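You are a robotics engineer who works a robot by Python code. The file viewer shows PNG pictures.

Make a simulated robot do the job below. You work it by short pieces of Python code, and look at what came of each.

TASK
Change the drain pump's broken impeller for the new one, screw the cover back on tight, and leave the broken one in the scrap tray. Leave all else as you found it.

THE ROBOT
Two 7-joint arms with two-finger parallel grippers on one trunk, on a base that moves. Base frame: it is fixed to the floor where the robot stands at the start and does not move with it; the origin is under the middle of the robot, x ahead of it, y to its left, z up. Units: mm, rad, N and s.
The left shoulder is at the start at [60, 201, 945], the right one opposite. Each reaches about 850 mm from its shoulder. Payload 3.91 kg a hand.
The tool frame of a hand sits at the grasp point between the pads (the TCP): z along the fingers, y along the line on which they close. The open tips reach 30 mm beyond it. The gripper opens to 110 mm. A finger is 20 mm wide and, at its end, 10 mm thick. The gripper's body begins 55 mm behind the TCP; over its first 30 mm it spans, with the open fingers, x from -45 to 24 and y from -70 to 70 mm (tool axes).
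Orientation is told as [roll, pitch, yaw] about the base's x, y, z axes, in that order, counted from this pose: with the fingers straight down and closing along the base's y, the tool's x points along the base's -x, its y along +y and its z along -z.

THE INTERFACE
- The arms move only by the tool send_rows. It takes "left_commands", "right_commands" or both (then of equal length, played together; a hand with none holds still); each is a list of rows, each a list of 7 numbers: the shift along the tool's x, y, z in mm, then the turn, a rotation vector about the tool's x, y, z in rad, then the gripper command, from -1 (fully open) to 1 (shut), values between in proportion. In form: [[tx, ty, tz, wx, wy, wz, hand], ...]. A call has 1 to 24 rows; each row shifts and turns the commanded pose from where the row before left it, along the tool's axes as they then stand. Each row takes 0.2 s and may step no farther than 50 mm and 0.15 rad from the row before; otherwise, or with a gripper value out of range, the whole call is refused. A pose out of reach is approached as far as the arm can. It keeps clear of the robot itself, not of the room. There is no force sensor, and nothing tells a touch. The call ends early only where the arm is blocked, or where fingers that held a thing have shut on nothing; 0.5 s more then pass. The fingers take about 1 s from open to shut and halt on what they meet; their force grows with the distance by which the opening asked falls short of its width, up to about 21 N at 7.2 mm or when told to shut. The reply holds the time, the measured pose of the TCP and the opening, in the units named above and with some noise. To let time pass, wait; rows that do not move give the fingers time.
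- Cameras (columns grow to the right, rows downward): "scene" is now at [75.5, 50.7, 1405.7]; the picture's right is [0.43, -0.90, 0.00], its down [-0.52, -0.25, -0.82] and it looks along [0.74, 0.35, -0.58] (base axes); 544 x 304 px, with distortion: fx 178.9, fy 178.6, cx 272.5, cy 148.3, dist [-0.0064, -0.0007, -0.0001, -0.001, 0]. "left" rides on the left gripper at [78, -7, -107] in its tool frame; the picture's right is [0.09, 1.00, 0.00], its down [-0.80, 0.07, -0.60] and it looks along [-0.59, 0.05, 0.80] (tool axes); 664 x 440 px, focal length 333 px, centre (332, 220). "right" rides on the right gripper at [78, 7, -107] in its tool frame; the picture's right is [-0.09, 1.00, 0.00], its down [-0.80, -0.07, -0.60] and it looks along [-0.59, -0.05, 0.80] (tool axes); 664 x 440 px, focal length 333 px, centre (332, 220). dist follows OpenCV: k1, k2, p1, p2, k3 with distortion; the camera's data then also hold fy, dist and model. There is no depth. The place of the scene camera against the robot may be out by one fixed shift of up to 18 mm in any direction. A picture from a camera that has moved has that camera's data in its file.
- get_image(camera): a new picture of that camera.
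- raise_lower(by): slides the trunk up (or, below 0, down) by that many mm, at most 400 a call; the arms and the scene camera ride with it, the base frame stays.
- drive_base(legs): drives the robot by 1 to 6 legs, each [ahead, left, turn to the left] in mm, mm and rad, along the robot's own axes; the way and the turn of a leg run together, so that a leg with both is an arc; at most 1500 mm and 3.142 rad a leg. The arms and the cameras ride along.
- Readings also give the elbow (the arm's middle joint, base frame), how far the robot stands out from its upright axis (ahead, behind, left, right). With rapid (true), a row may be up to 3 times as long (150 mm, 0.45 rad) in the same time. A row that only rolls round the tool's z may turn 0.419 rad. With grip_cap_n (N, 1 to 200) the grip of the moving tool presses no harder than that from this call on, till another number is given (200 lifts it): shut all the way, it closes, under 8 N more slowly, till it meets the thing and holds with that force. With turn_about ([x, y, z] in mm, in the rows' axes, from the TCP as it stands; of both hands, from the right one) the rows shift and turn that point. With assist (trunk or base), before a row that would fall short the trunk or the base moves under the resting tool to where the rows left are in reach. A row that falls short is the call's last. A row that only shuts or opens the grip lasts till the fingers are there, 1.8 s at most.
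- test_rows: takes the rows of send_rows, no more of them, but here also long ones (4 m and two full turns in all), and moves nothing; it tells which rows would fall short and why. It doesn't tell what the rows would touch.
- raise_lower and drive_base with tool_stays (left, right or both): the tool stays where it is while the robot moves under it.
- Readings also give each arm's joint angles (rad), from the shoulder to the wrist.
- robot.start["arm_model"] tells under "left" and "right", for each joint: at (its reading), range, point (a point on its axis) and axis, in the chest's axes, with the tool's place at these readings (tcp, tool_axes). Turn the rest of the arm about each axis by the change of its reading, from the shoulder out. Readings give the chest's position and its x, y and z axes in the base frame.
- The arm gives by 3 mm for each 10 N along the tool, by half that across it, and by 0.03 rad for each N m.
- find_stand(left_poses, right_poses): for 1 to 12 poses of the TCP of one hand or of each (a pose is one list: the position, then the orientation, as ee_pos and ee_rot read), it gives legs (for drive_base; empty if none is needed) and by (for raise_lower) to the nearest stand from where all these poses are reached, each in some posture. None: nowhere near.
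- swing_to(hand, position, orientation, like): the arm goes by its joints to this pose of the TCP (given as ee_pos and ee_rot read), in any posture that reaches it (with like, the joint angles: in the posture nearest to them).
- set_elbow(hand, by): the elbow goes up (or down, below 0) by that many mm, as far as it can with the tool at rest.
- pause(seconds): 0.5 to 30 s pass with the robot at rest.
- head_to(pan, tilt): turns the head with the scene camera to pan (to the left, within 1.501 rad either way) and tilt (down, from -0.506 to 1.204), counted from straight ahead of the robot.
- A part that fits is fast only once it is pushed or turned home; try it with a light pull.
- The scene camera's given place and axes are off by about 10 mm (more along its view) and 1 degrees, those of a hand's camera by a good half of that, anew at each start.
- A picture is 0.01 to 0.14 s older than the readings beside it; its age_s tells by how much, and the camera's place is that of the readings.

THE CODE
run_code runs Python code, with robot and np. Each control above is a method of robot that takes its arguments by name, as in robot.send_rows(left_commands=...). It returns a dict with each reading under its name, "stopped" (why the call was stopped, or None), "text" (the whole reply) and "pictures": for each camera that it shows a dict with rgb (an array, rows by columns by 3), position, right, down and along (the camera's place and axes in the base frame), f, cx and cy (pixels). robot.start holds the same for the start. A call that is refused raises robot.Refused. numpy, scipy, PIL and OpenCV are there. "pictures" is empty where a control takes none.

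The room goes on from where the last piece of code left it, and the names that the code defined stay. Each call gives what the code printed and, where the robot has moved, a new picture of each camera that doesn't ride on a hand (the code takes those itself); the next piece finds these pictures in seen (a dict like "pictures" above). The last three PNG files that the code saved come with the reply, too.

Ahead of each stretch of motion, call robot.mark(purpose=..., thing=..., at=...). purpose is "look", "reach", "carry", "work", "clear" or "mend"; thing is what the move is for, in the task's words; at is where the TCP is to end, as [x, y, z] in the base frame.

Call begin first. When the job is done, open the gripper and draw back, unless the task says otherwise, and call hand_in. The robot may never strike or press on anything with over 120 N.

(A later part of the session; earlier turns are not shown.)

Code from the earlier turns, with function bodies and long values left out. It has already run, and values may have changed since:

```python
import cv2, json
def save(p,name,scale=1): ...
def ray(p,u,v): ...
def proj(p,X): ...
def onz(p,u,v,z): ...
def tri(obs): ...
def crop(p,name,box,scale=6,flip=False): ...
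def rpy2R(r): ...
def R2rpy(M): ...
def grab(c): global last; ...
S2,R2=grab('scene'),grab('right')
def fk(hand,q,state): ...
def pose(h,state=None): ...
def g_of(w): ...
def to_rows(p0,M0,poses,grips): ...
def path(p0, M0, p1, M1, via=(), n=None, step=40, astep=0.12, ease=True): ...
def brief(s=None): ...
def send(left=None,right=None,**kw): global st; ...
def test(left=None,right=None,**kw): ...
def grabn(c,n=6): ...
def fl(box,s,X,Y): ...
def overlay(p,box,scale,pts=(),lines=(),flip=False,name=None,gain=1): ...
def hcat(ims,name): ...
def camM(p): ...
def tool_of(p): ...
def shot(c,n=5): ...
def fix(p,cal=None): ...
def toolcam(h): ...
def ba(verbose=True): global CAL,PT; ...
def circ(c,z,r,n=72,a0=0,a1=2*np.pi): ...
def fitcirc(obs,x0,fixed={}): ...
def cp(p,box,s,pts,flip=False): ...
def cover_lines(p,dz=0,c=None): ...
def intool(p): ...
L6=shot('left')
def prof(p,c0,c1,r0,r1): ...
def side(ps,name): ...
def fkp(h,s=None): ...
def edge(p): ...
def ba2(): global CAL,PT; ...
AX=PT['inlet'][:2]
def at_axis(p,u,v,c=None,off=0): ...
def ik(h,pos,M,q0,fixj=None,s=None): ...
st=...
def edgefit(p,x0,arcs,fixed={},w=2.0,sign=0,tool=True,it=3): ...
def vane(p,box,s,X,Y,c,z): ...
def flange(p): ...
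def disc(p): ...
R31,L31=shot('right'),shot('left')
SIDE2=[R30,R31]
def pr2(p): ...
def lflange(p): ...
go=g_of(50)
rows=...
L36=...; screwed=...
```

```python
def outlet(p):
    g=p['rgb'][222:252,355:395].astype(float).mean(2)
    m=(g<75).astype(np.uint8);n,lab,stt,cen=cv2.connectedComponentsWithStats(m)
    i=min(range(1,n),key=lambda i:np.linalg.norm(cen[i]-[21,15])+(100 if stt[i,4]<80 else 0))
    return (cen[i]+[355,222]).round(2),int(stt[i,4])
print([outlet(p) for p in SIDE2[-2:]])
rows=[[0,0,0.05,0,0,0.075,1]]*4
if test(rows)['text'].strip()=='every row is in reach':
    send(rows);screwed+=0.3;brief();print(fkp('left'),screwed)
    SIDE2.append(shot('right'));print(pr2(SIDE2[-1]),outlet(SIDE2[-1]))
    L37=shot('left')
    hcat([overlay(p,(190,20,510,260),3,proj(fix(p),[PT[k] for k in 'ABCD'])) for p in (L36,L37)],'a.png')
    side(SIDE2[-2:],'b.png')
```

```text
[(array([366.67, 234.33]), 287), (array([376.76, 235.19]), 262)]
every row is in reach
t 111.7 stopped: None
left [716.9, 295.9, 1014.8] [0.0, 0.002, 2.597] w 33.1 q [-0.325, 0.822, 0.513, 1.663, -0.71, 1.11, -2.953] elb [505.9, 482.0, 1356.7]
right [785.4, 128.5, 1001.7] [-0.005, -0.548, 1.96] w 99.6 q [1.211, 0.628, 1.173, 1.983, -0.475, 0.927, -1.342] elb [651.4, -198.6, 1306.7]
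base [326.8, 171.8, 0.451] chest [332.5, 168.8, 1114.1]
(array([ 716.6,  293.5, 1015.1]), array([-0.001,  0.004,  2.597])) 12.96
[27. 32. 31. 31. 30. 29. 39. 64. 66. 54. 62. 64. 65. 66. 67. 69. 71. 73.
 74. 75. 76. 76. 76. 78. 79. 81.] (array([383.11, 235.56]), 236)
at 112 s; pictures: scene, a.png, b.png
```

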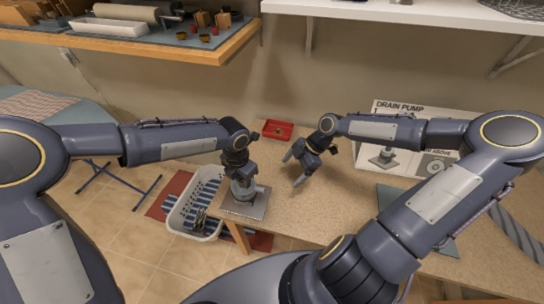

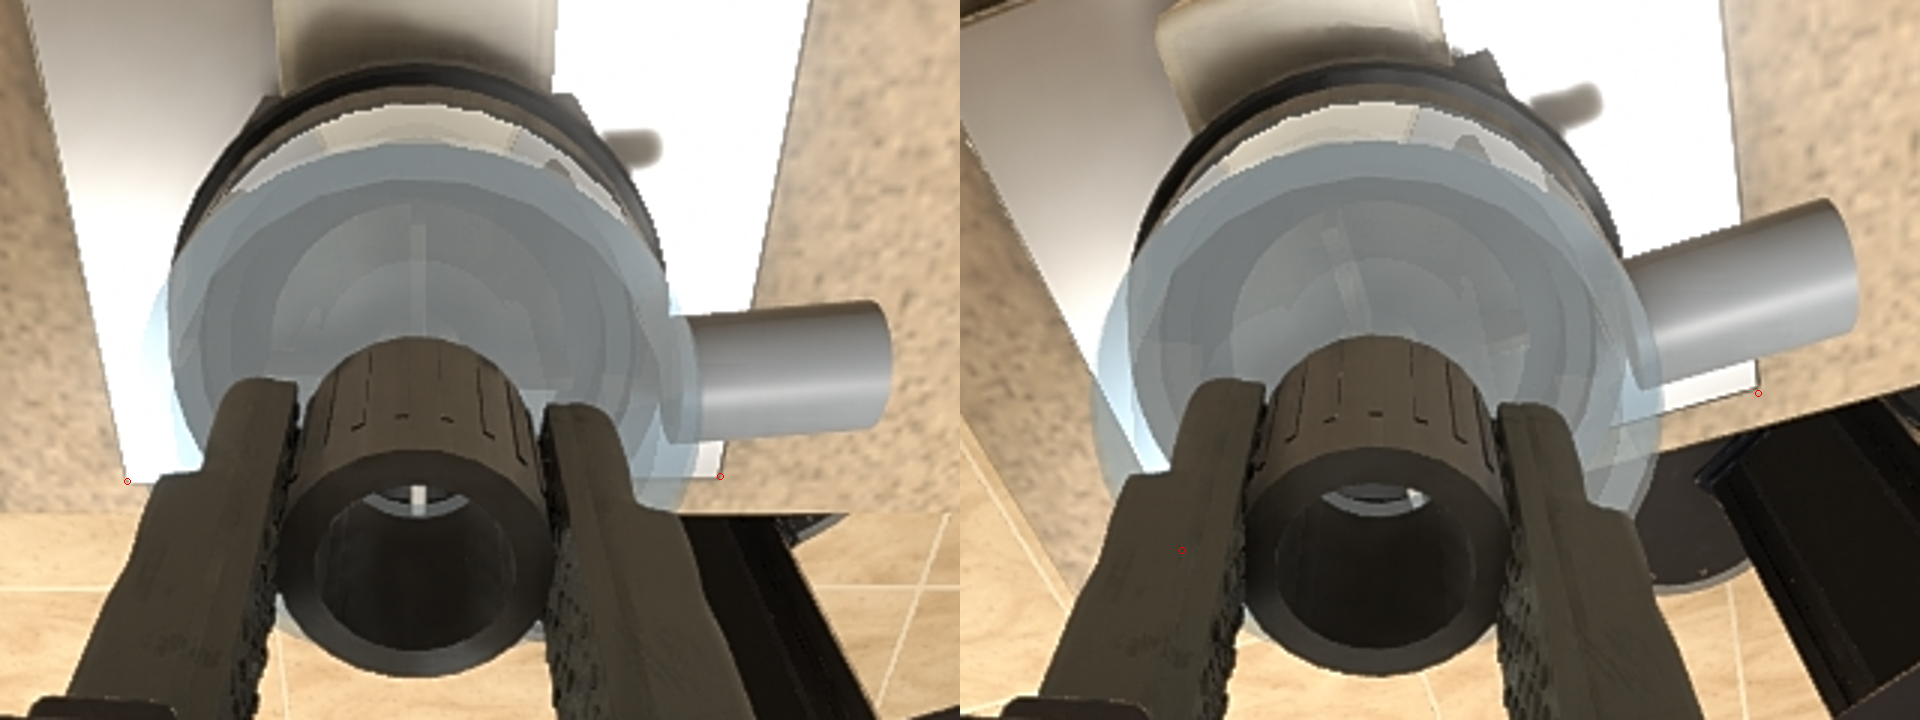

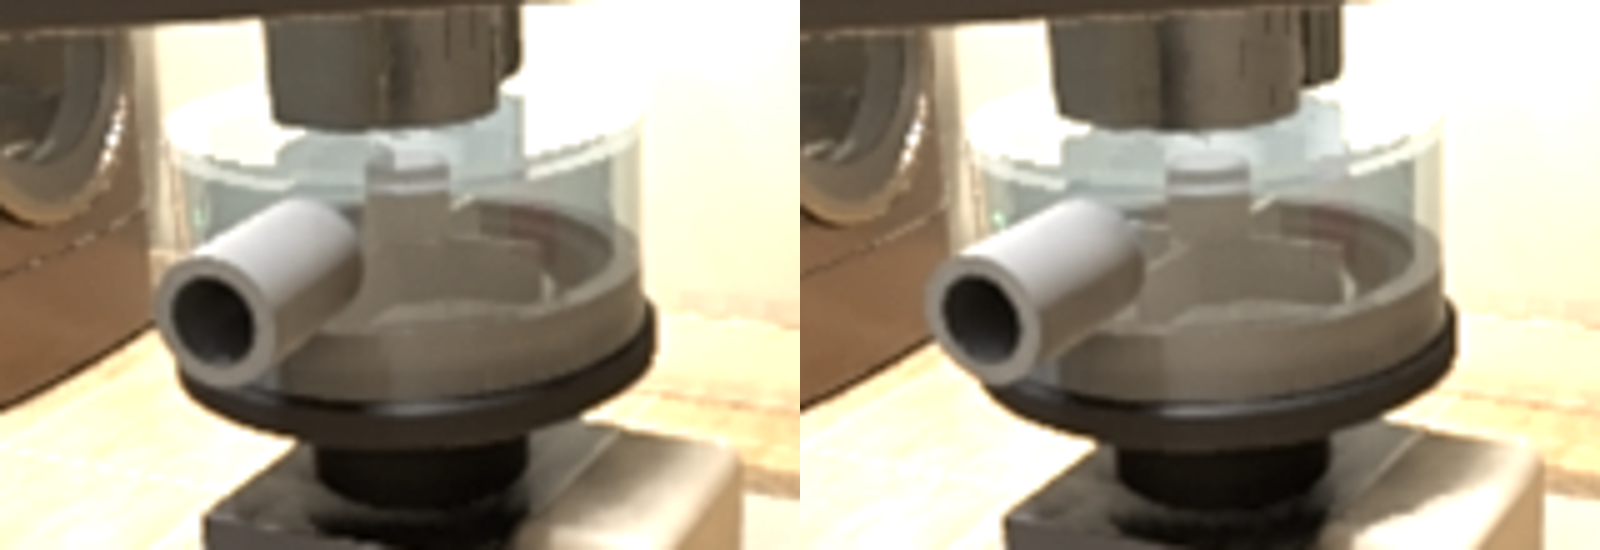

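```python
rows=[[0,0,0.03,0,0,0.05,1]]*3
if test(rows*2)['text'].strip()=='every row is in reach':
    send(rows);screwed+=0.15;brief();print(fkp('left'),screwed)
    SIDE2.append(shot('right'))
    def outlet(p):
        g=p['rgb'][222:252,360:410].astype(float).mean(2)
        m=(g<65).astype(np.uint8);n,lab,stt,cen=cv2.connectedComponentsWithStats(m)
        i=min(range(1,n),key=lambda i:np.linalg.norm(cen[i]-[26,14])+(100 if stt[i,4]<80 else 0))
        return (cen[i]+[360,222]).round(2),int(stt[i,4])
    print([outlet(p) for p in SIDE2[-3:]])
    L38=shot('left')
    hcat([overlay(p,(190,20,510,260),3,proj(fix(p),[PT[k] for k in 'ABCD'])) for p in (L37,L38)],'a.png')
    side(SIDE2[-2:],'b.png')
```

```text
every row is in reach
t 112.5 stopped: None
left [717.3, 295.6, 1014.8] [0.0, 0.003, 2.46] w 34.2 q [-0.204, 0.888, 0.703, 1.663, -0.85, 1.196, -2.995] elb [517.0, 507.5, 1336.4]
right [785.7, 128.5, 1001.7] [-0.005, -0.548, 1.96] w 99.6 q [1.21, 0.63, 1.171, 1.983, -0.476, 0.925, -1.342] elb [653.1, -196.1, 1308.4]
base [326.9, 171.7, 0.451] chest [333.2, 169.0, 1115.5]
(array([ 717.1,  293.7, 1015.5]), array([-0.001,  0.001,  2.46 ])) 13.110000000000001
[(array([376.79, 235.27]), 243), (array([383.08, 235.76]), 220), (array([387.04, 236.21]), 208)]
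at 113 s; pictures: scene, a.png, b.png
```

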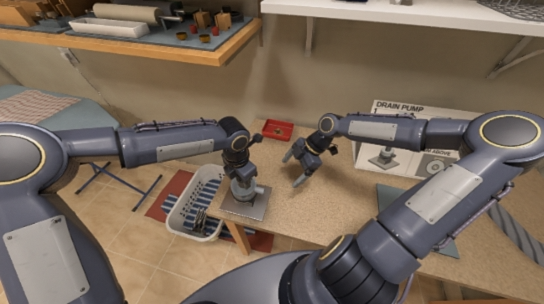

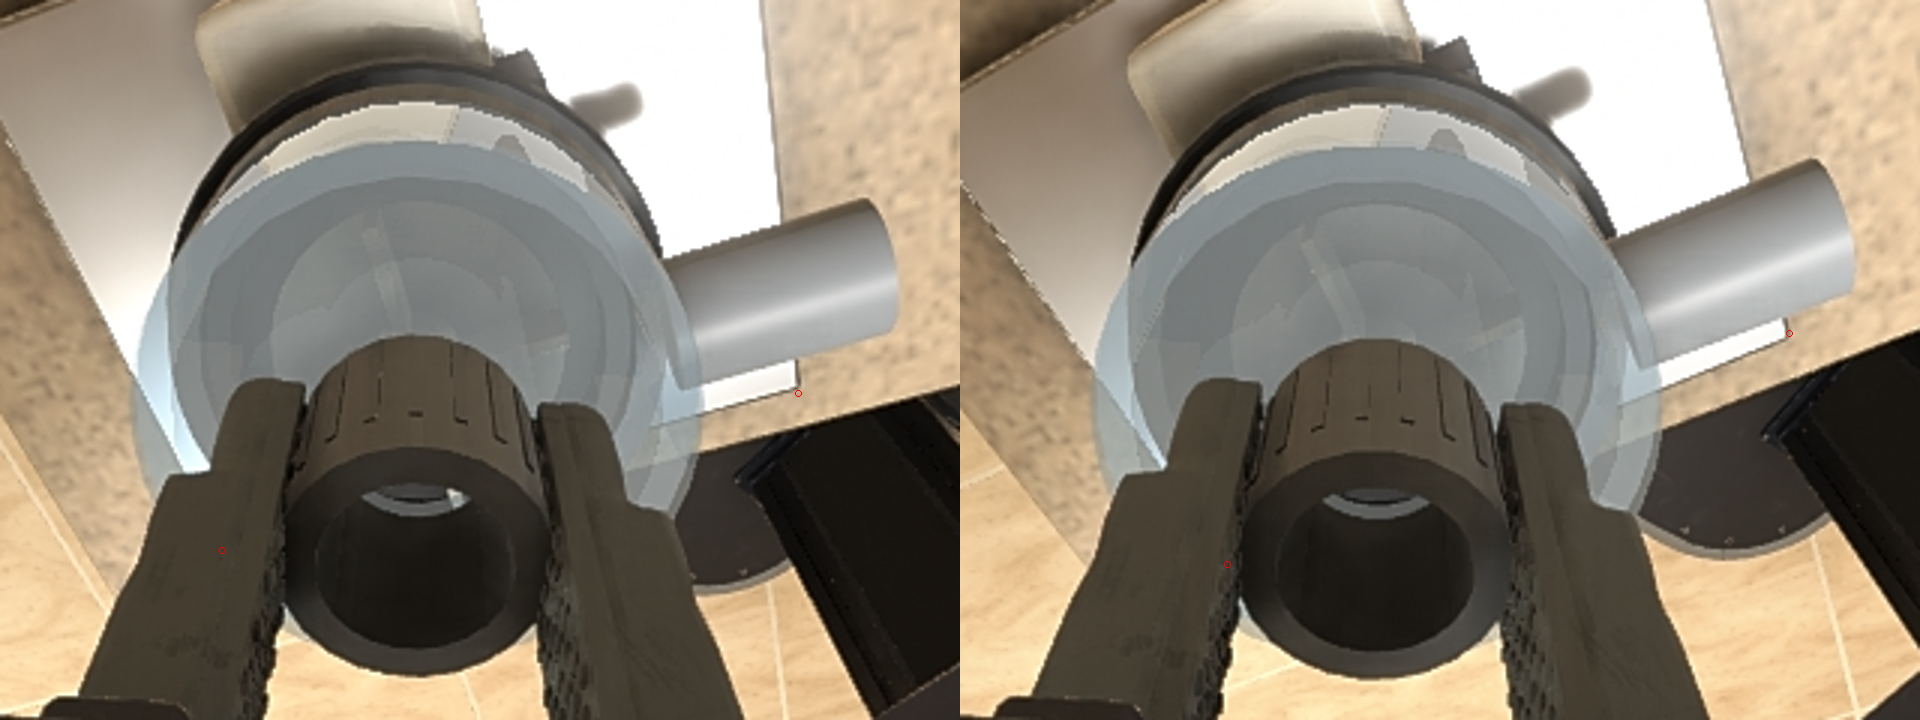

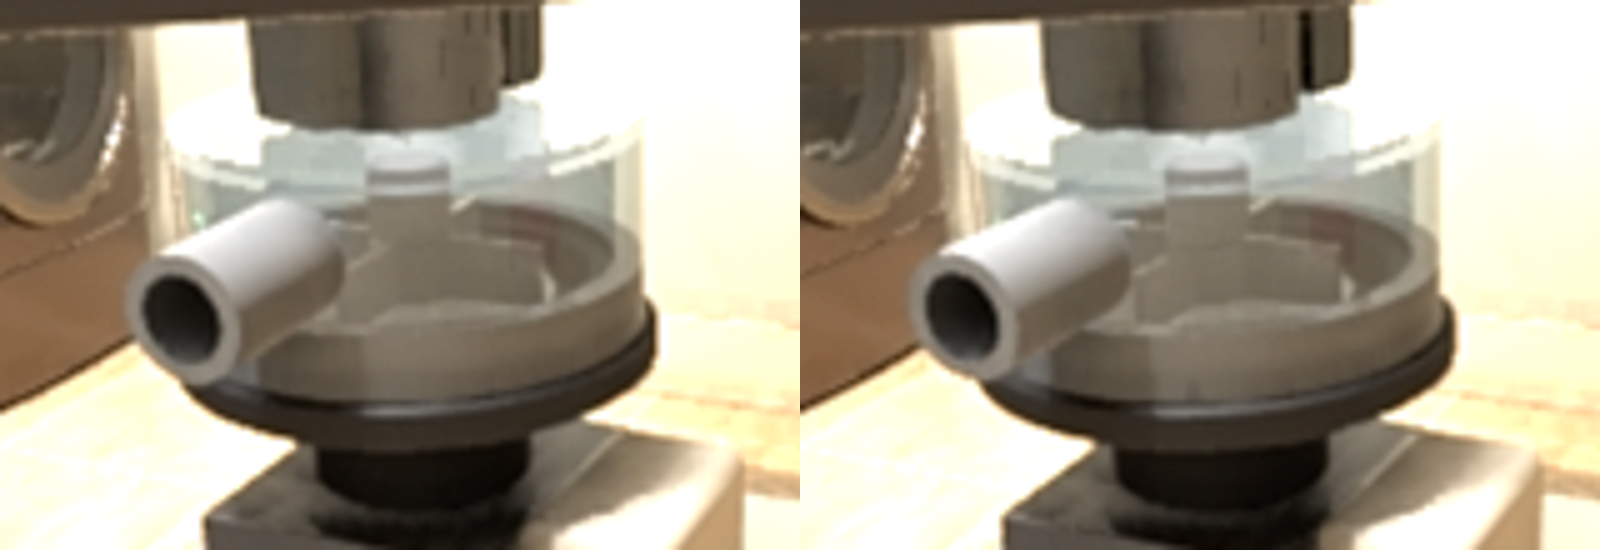

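```python
rows=[[0,0,0,0,0,0.05,1]]*2
send(rows);screwed+=0.1;brief();print(fkp('left'),screwed)
SIDE2.append(shot('right'));print([outlet(p) for p in SIDE2[-3:]])
L39=shot('left')
hcat([overlay(p,(190,20,510,260),3,proj(fix(p),[PT[k] for k in 'ABCD'])) for p in (L38,L39)],'a.png')
side(SIDE2[-2:],'b.png')
```

```text
t 113.3 stopped: None
left [716.7, 296.1, 1014.9] [-0.001, 0.0, 2.358] w 34.9 q [-0.079, 0.991, 0.923, 1.665, -1.012, 1.323, -3.0] elb [530.3, 538.0, 1295.8]
right [785.5, 128.5, 1001.9] [-0.005, -0.548, 1.96] w 99.6 q [1.211, 0.628, 1.175, 1.983, -0.475, 0.927, -1.342] elb [651.8, -199.3, 1308.5]
base [326.9, 171.8, 0.451] chest [331.0, 168.5, 1113.7]
(array([ 714.5,  293.6, 1014.6]), array([-0.003,  0.001,  2.356])) 13.21
[(array([383.08, 235.76]), 220), (array([387.04, 236.21]), 208), (array([386.99, 236.02]), 209)]
at 113 s; pictures: scene, a.png, b.png
```

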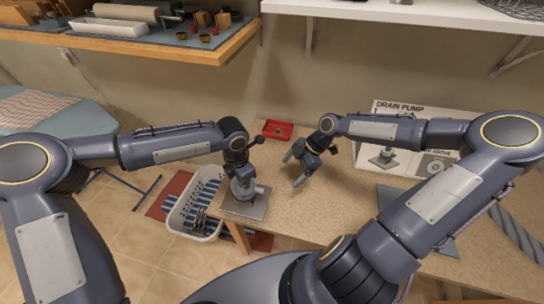

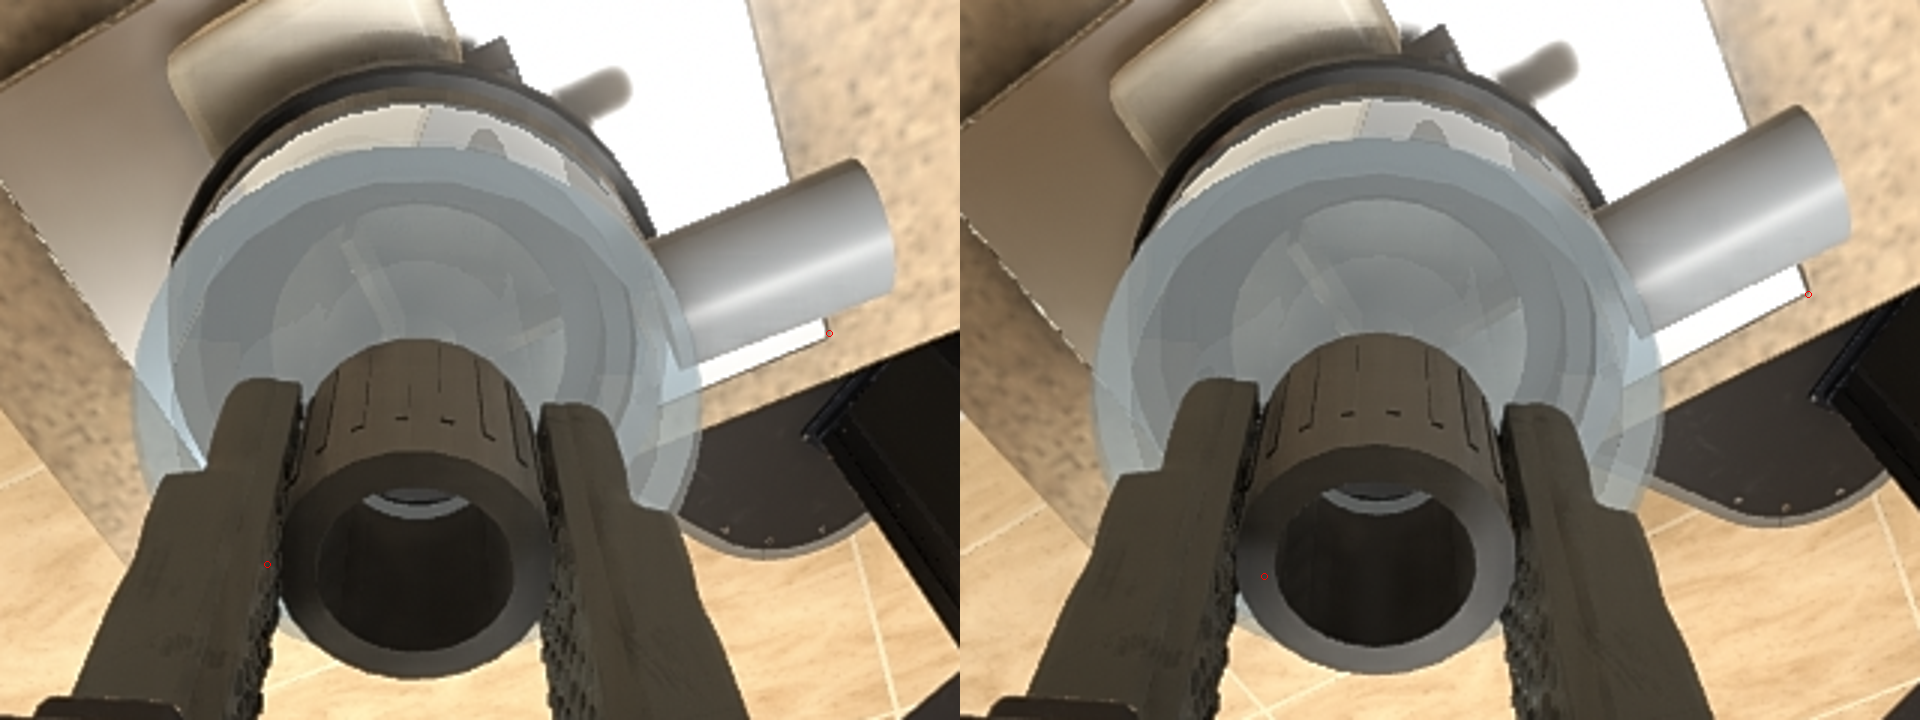

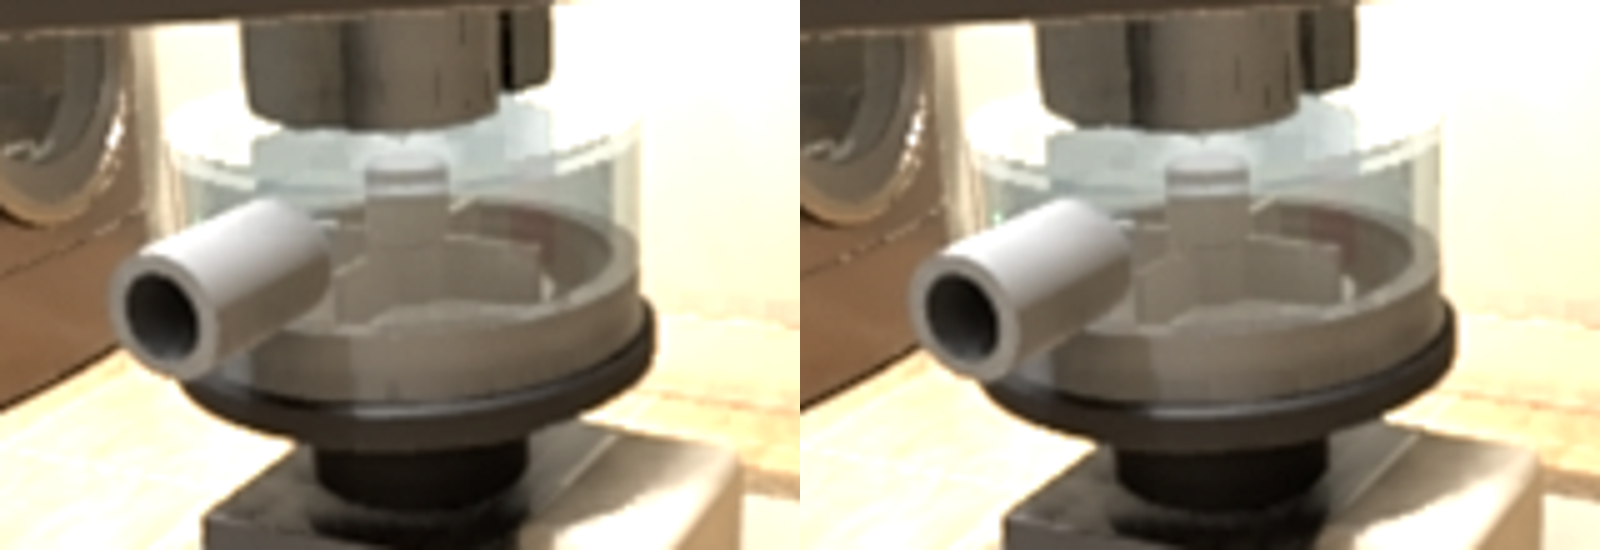

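```python
def oang(p,o,s,pts):
    W=np.array([onz(fix(p),o[0]+X/s,o[1]+Y/s,967) for X,Y in pts])
    d=(W[1]-W[0])+(W[3]-W[2]);m=W[[1,3]].mean(0)[:2]-AX
    return np.degrees(np.arctan2(d[1],d[0])).round(1),np.degrees(np.arctan2(m[1],m[0])).round(1)
a0=oang(L6,(150,0),4,[(1085,690),(1232,757),(1085,845),(1180,884)])
a1=oang(L39,(190,20),3,[(643,207),(830,107),(695,333),(883,243)]);print(a0,a1)
if abs(a0[1]-a1[1])<3:
    robot.mark(purpose="clear",thing="pump cover",at=[640,450,1160])
    pl,Ml=pose('left');pr,Mr=pose('right')
    P1=pl+[0,0,45]
    lp=path(pl,Ml,P1,Ml,n=3,ease=False)+path(P1,Ml,[640,450,1160],rpy2R([0,0,st['left_ee_rot'][2]+1.0]),via=[P1+[0,0,70]],n=8)
    ll=[[0,0,0,0,0,0,g_of(65)]]+to_rows(pl,Ml,lp,-1)
    rr=[[0,0,0,0,0,0,g_of(100)]]+to_rows(pr,Mr,path(pr,Mr,[790,70,1090],rpy2R([0,-0.4,1.85]),n=len(lp)),-1)
    if test(ll,rr)['text'].strip()=='every row is in reach':
        send(ll,rr);brief()
        RE,SE=shot('right'),shot('scene')
        c=proj(fix(RE),[*AX,940])
        overlay(RE,(int(c[0])-100,int(c[1])-90,int(c[0])+100,int(c[1])+80),6,proj(fix(RE),[PT[k] for k in 'ABCD']+[PT['inlet']]),flip=True,name='a.png')
        hcat([overlay(p,(190,100,330,240),6) for p in (S2,SE)],'b.png')
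```

```text
(np.float64(-99.3), np.float64(-99.1)) (np.float64(-101.1), np.float64(-100.8))
every row is in reach
t 116.6 stopped: None
left [641.8, 450.7, 1158.0] [0.006, 0.0, -2.943] w 109.5 q [0.387, 0.471, 1.122, 1.696, -0.672, 1.52, -2.517] elb [353.9, 584.0, 1377.7]
right [789.5, 71.7, 1090.9] [-0.002, -0.394, 1.858] w 109.8 q [1.536, 0.305, 1.44, 1.909, -0.283, 1.143, -1.417] elb [562.3, -170.3, 1381.4]
base [326.9, 171.7, 0.451] chest [332.2, 170.7, 1114.3]
at 117 s; pictures: scene, a.png, b.png
```

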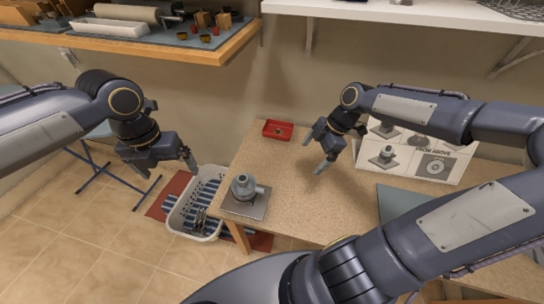

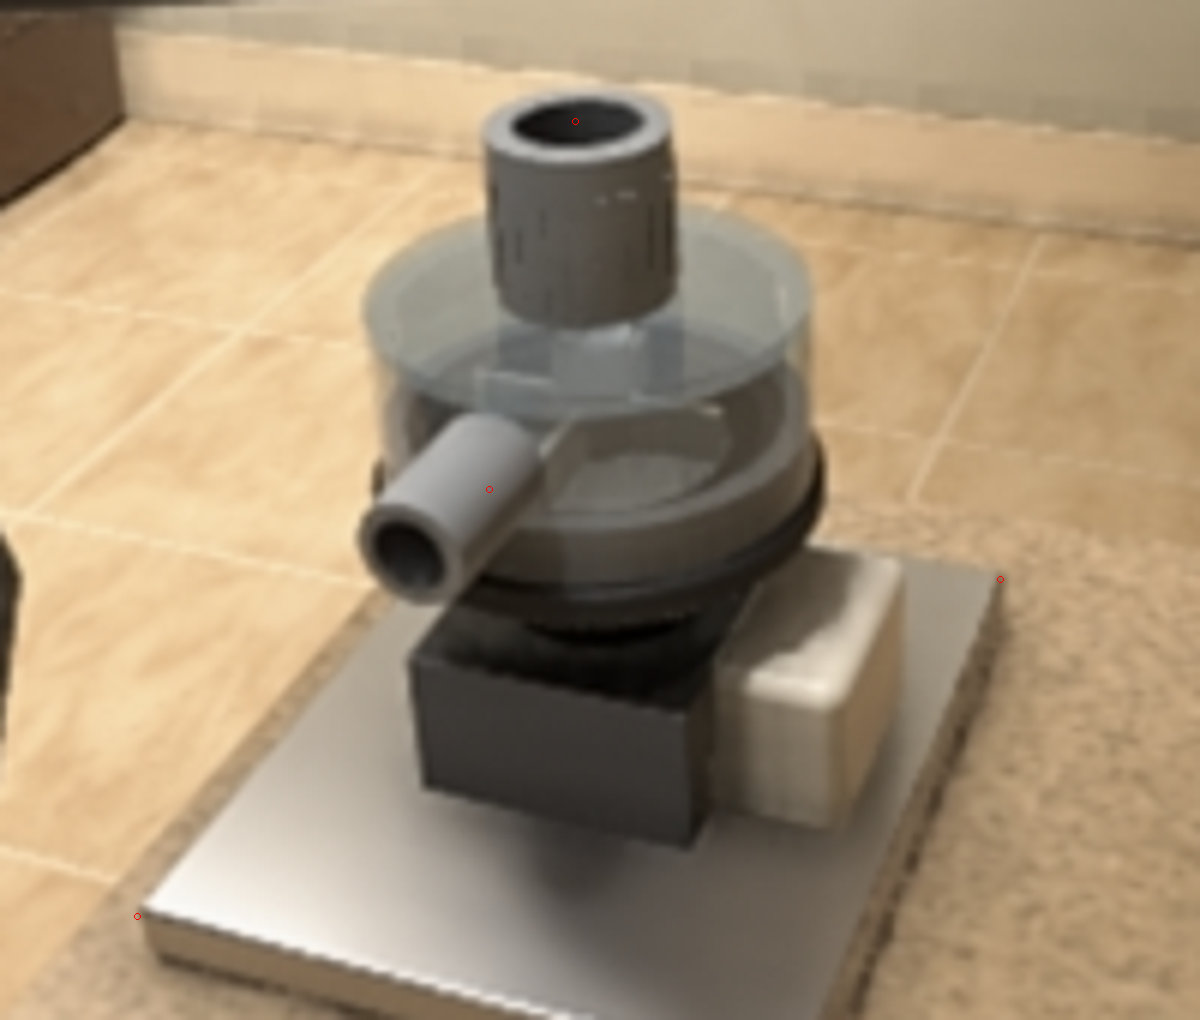

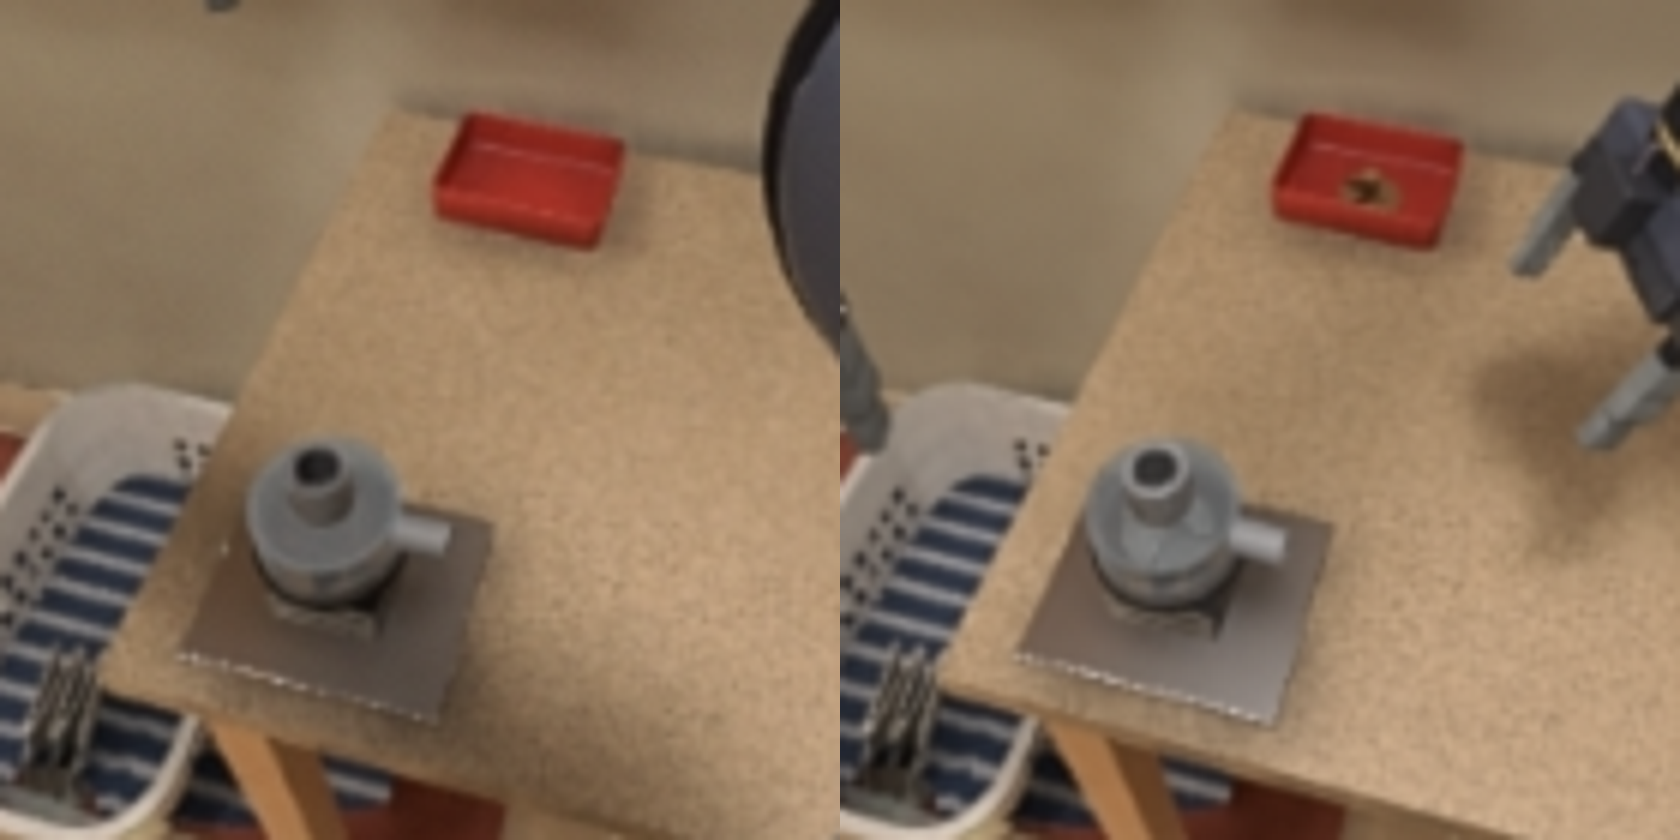

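Request:
hand_in()

```text
Handed in.
```

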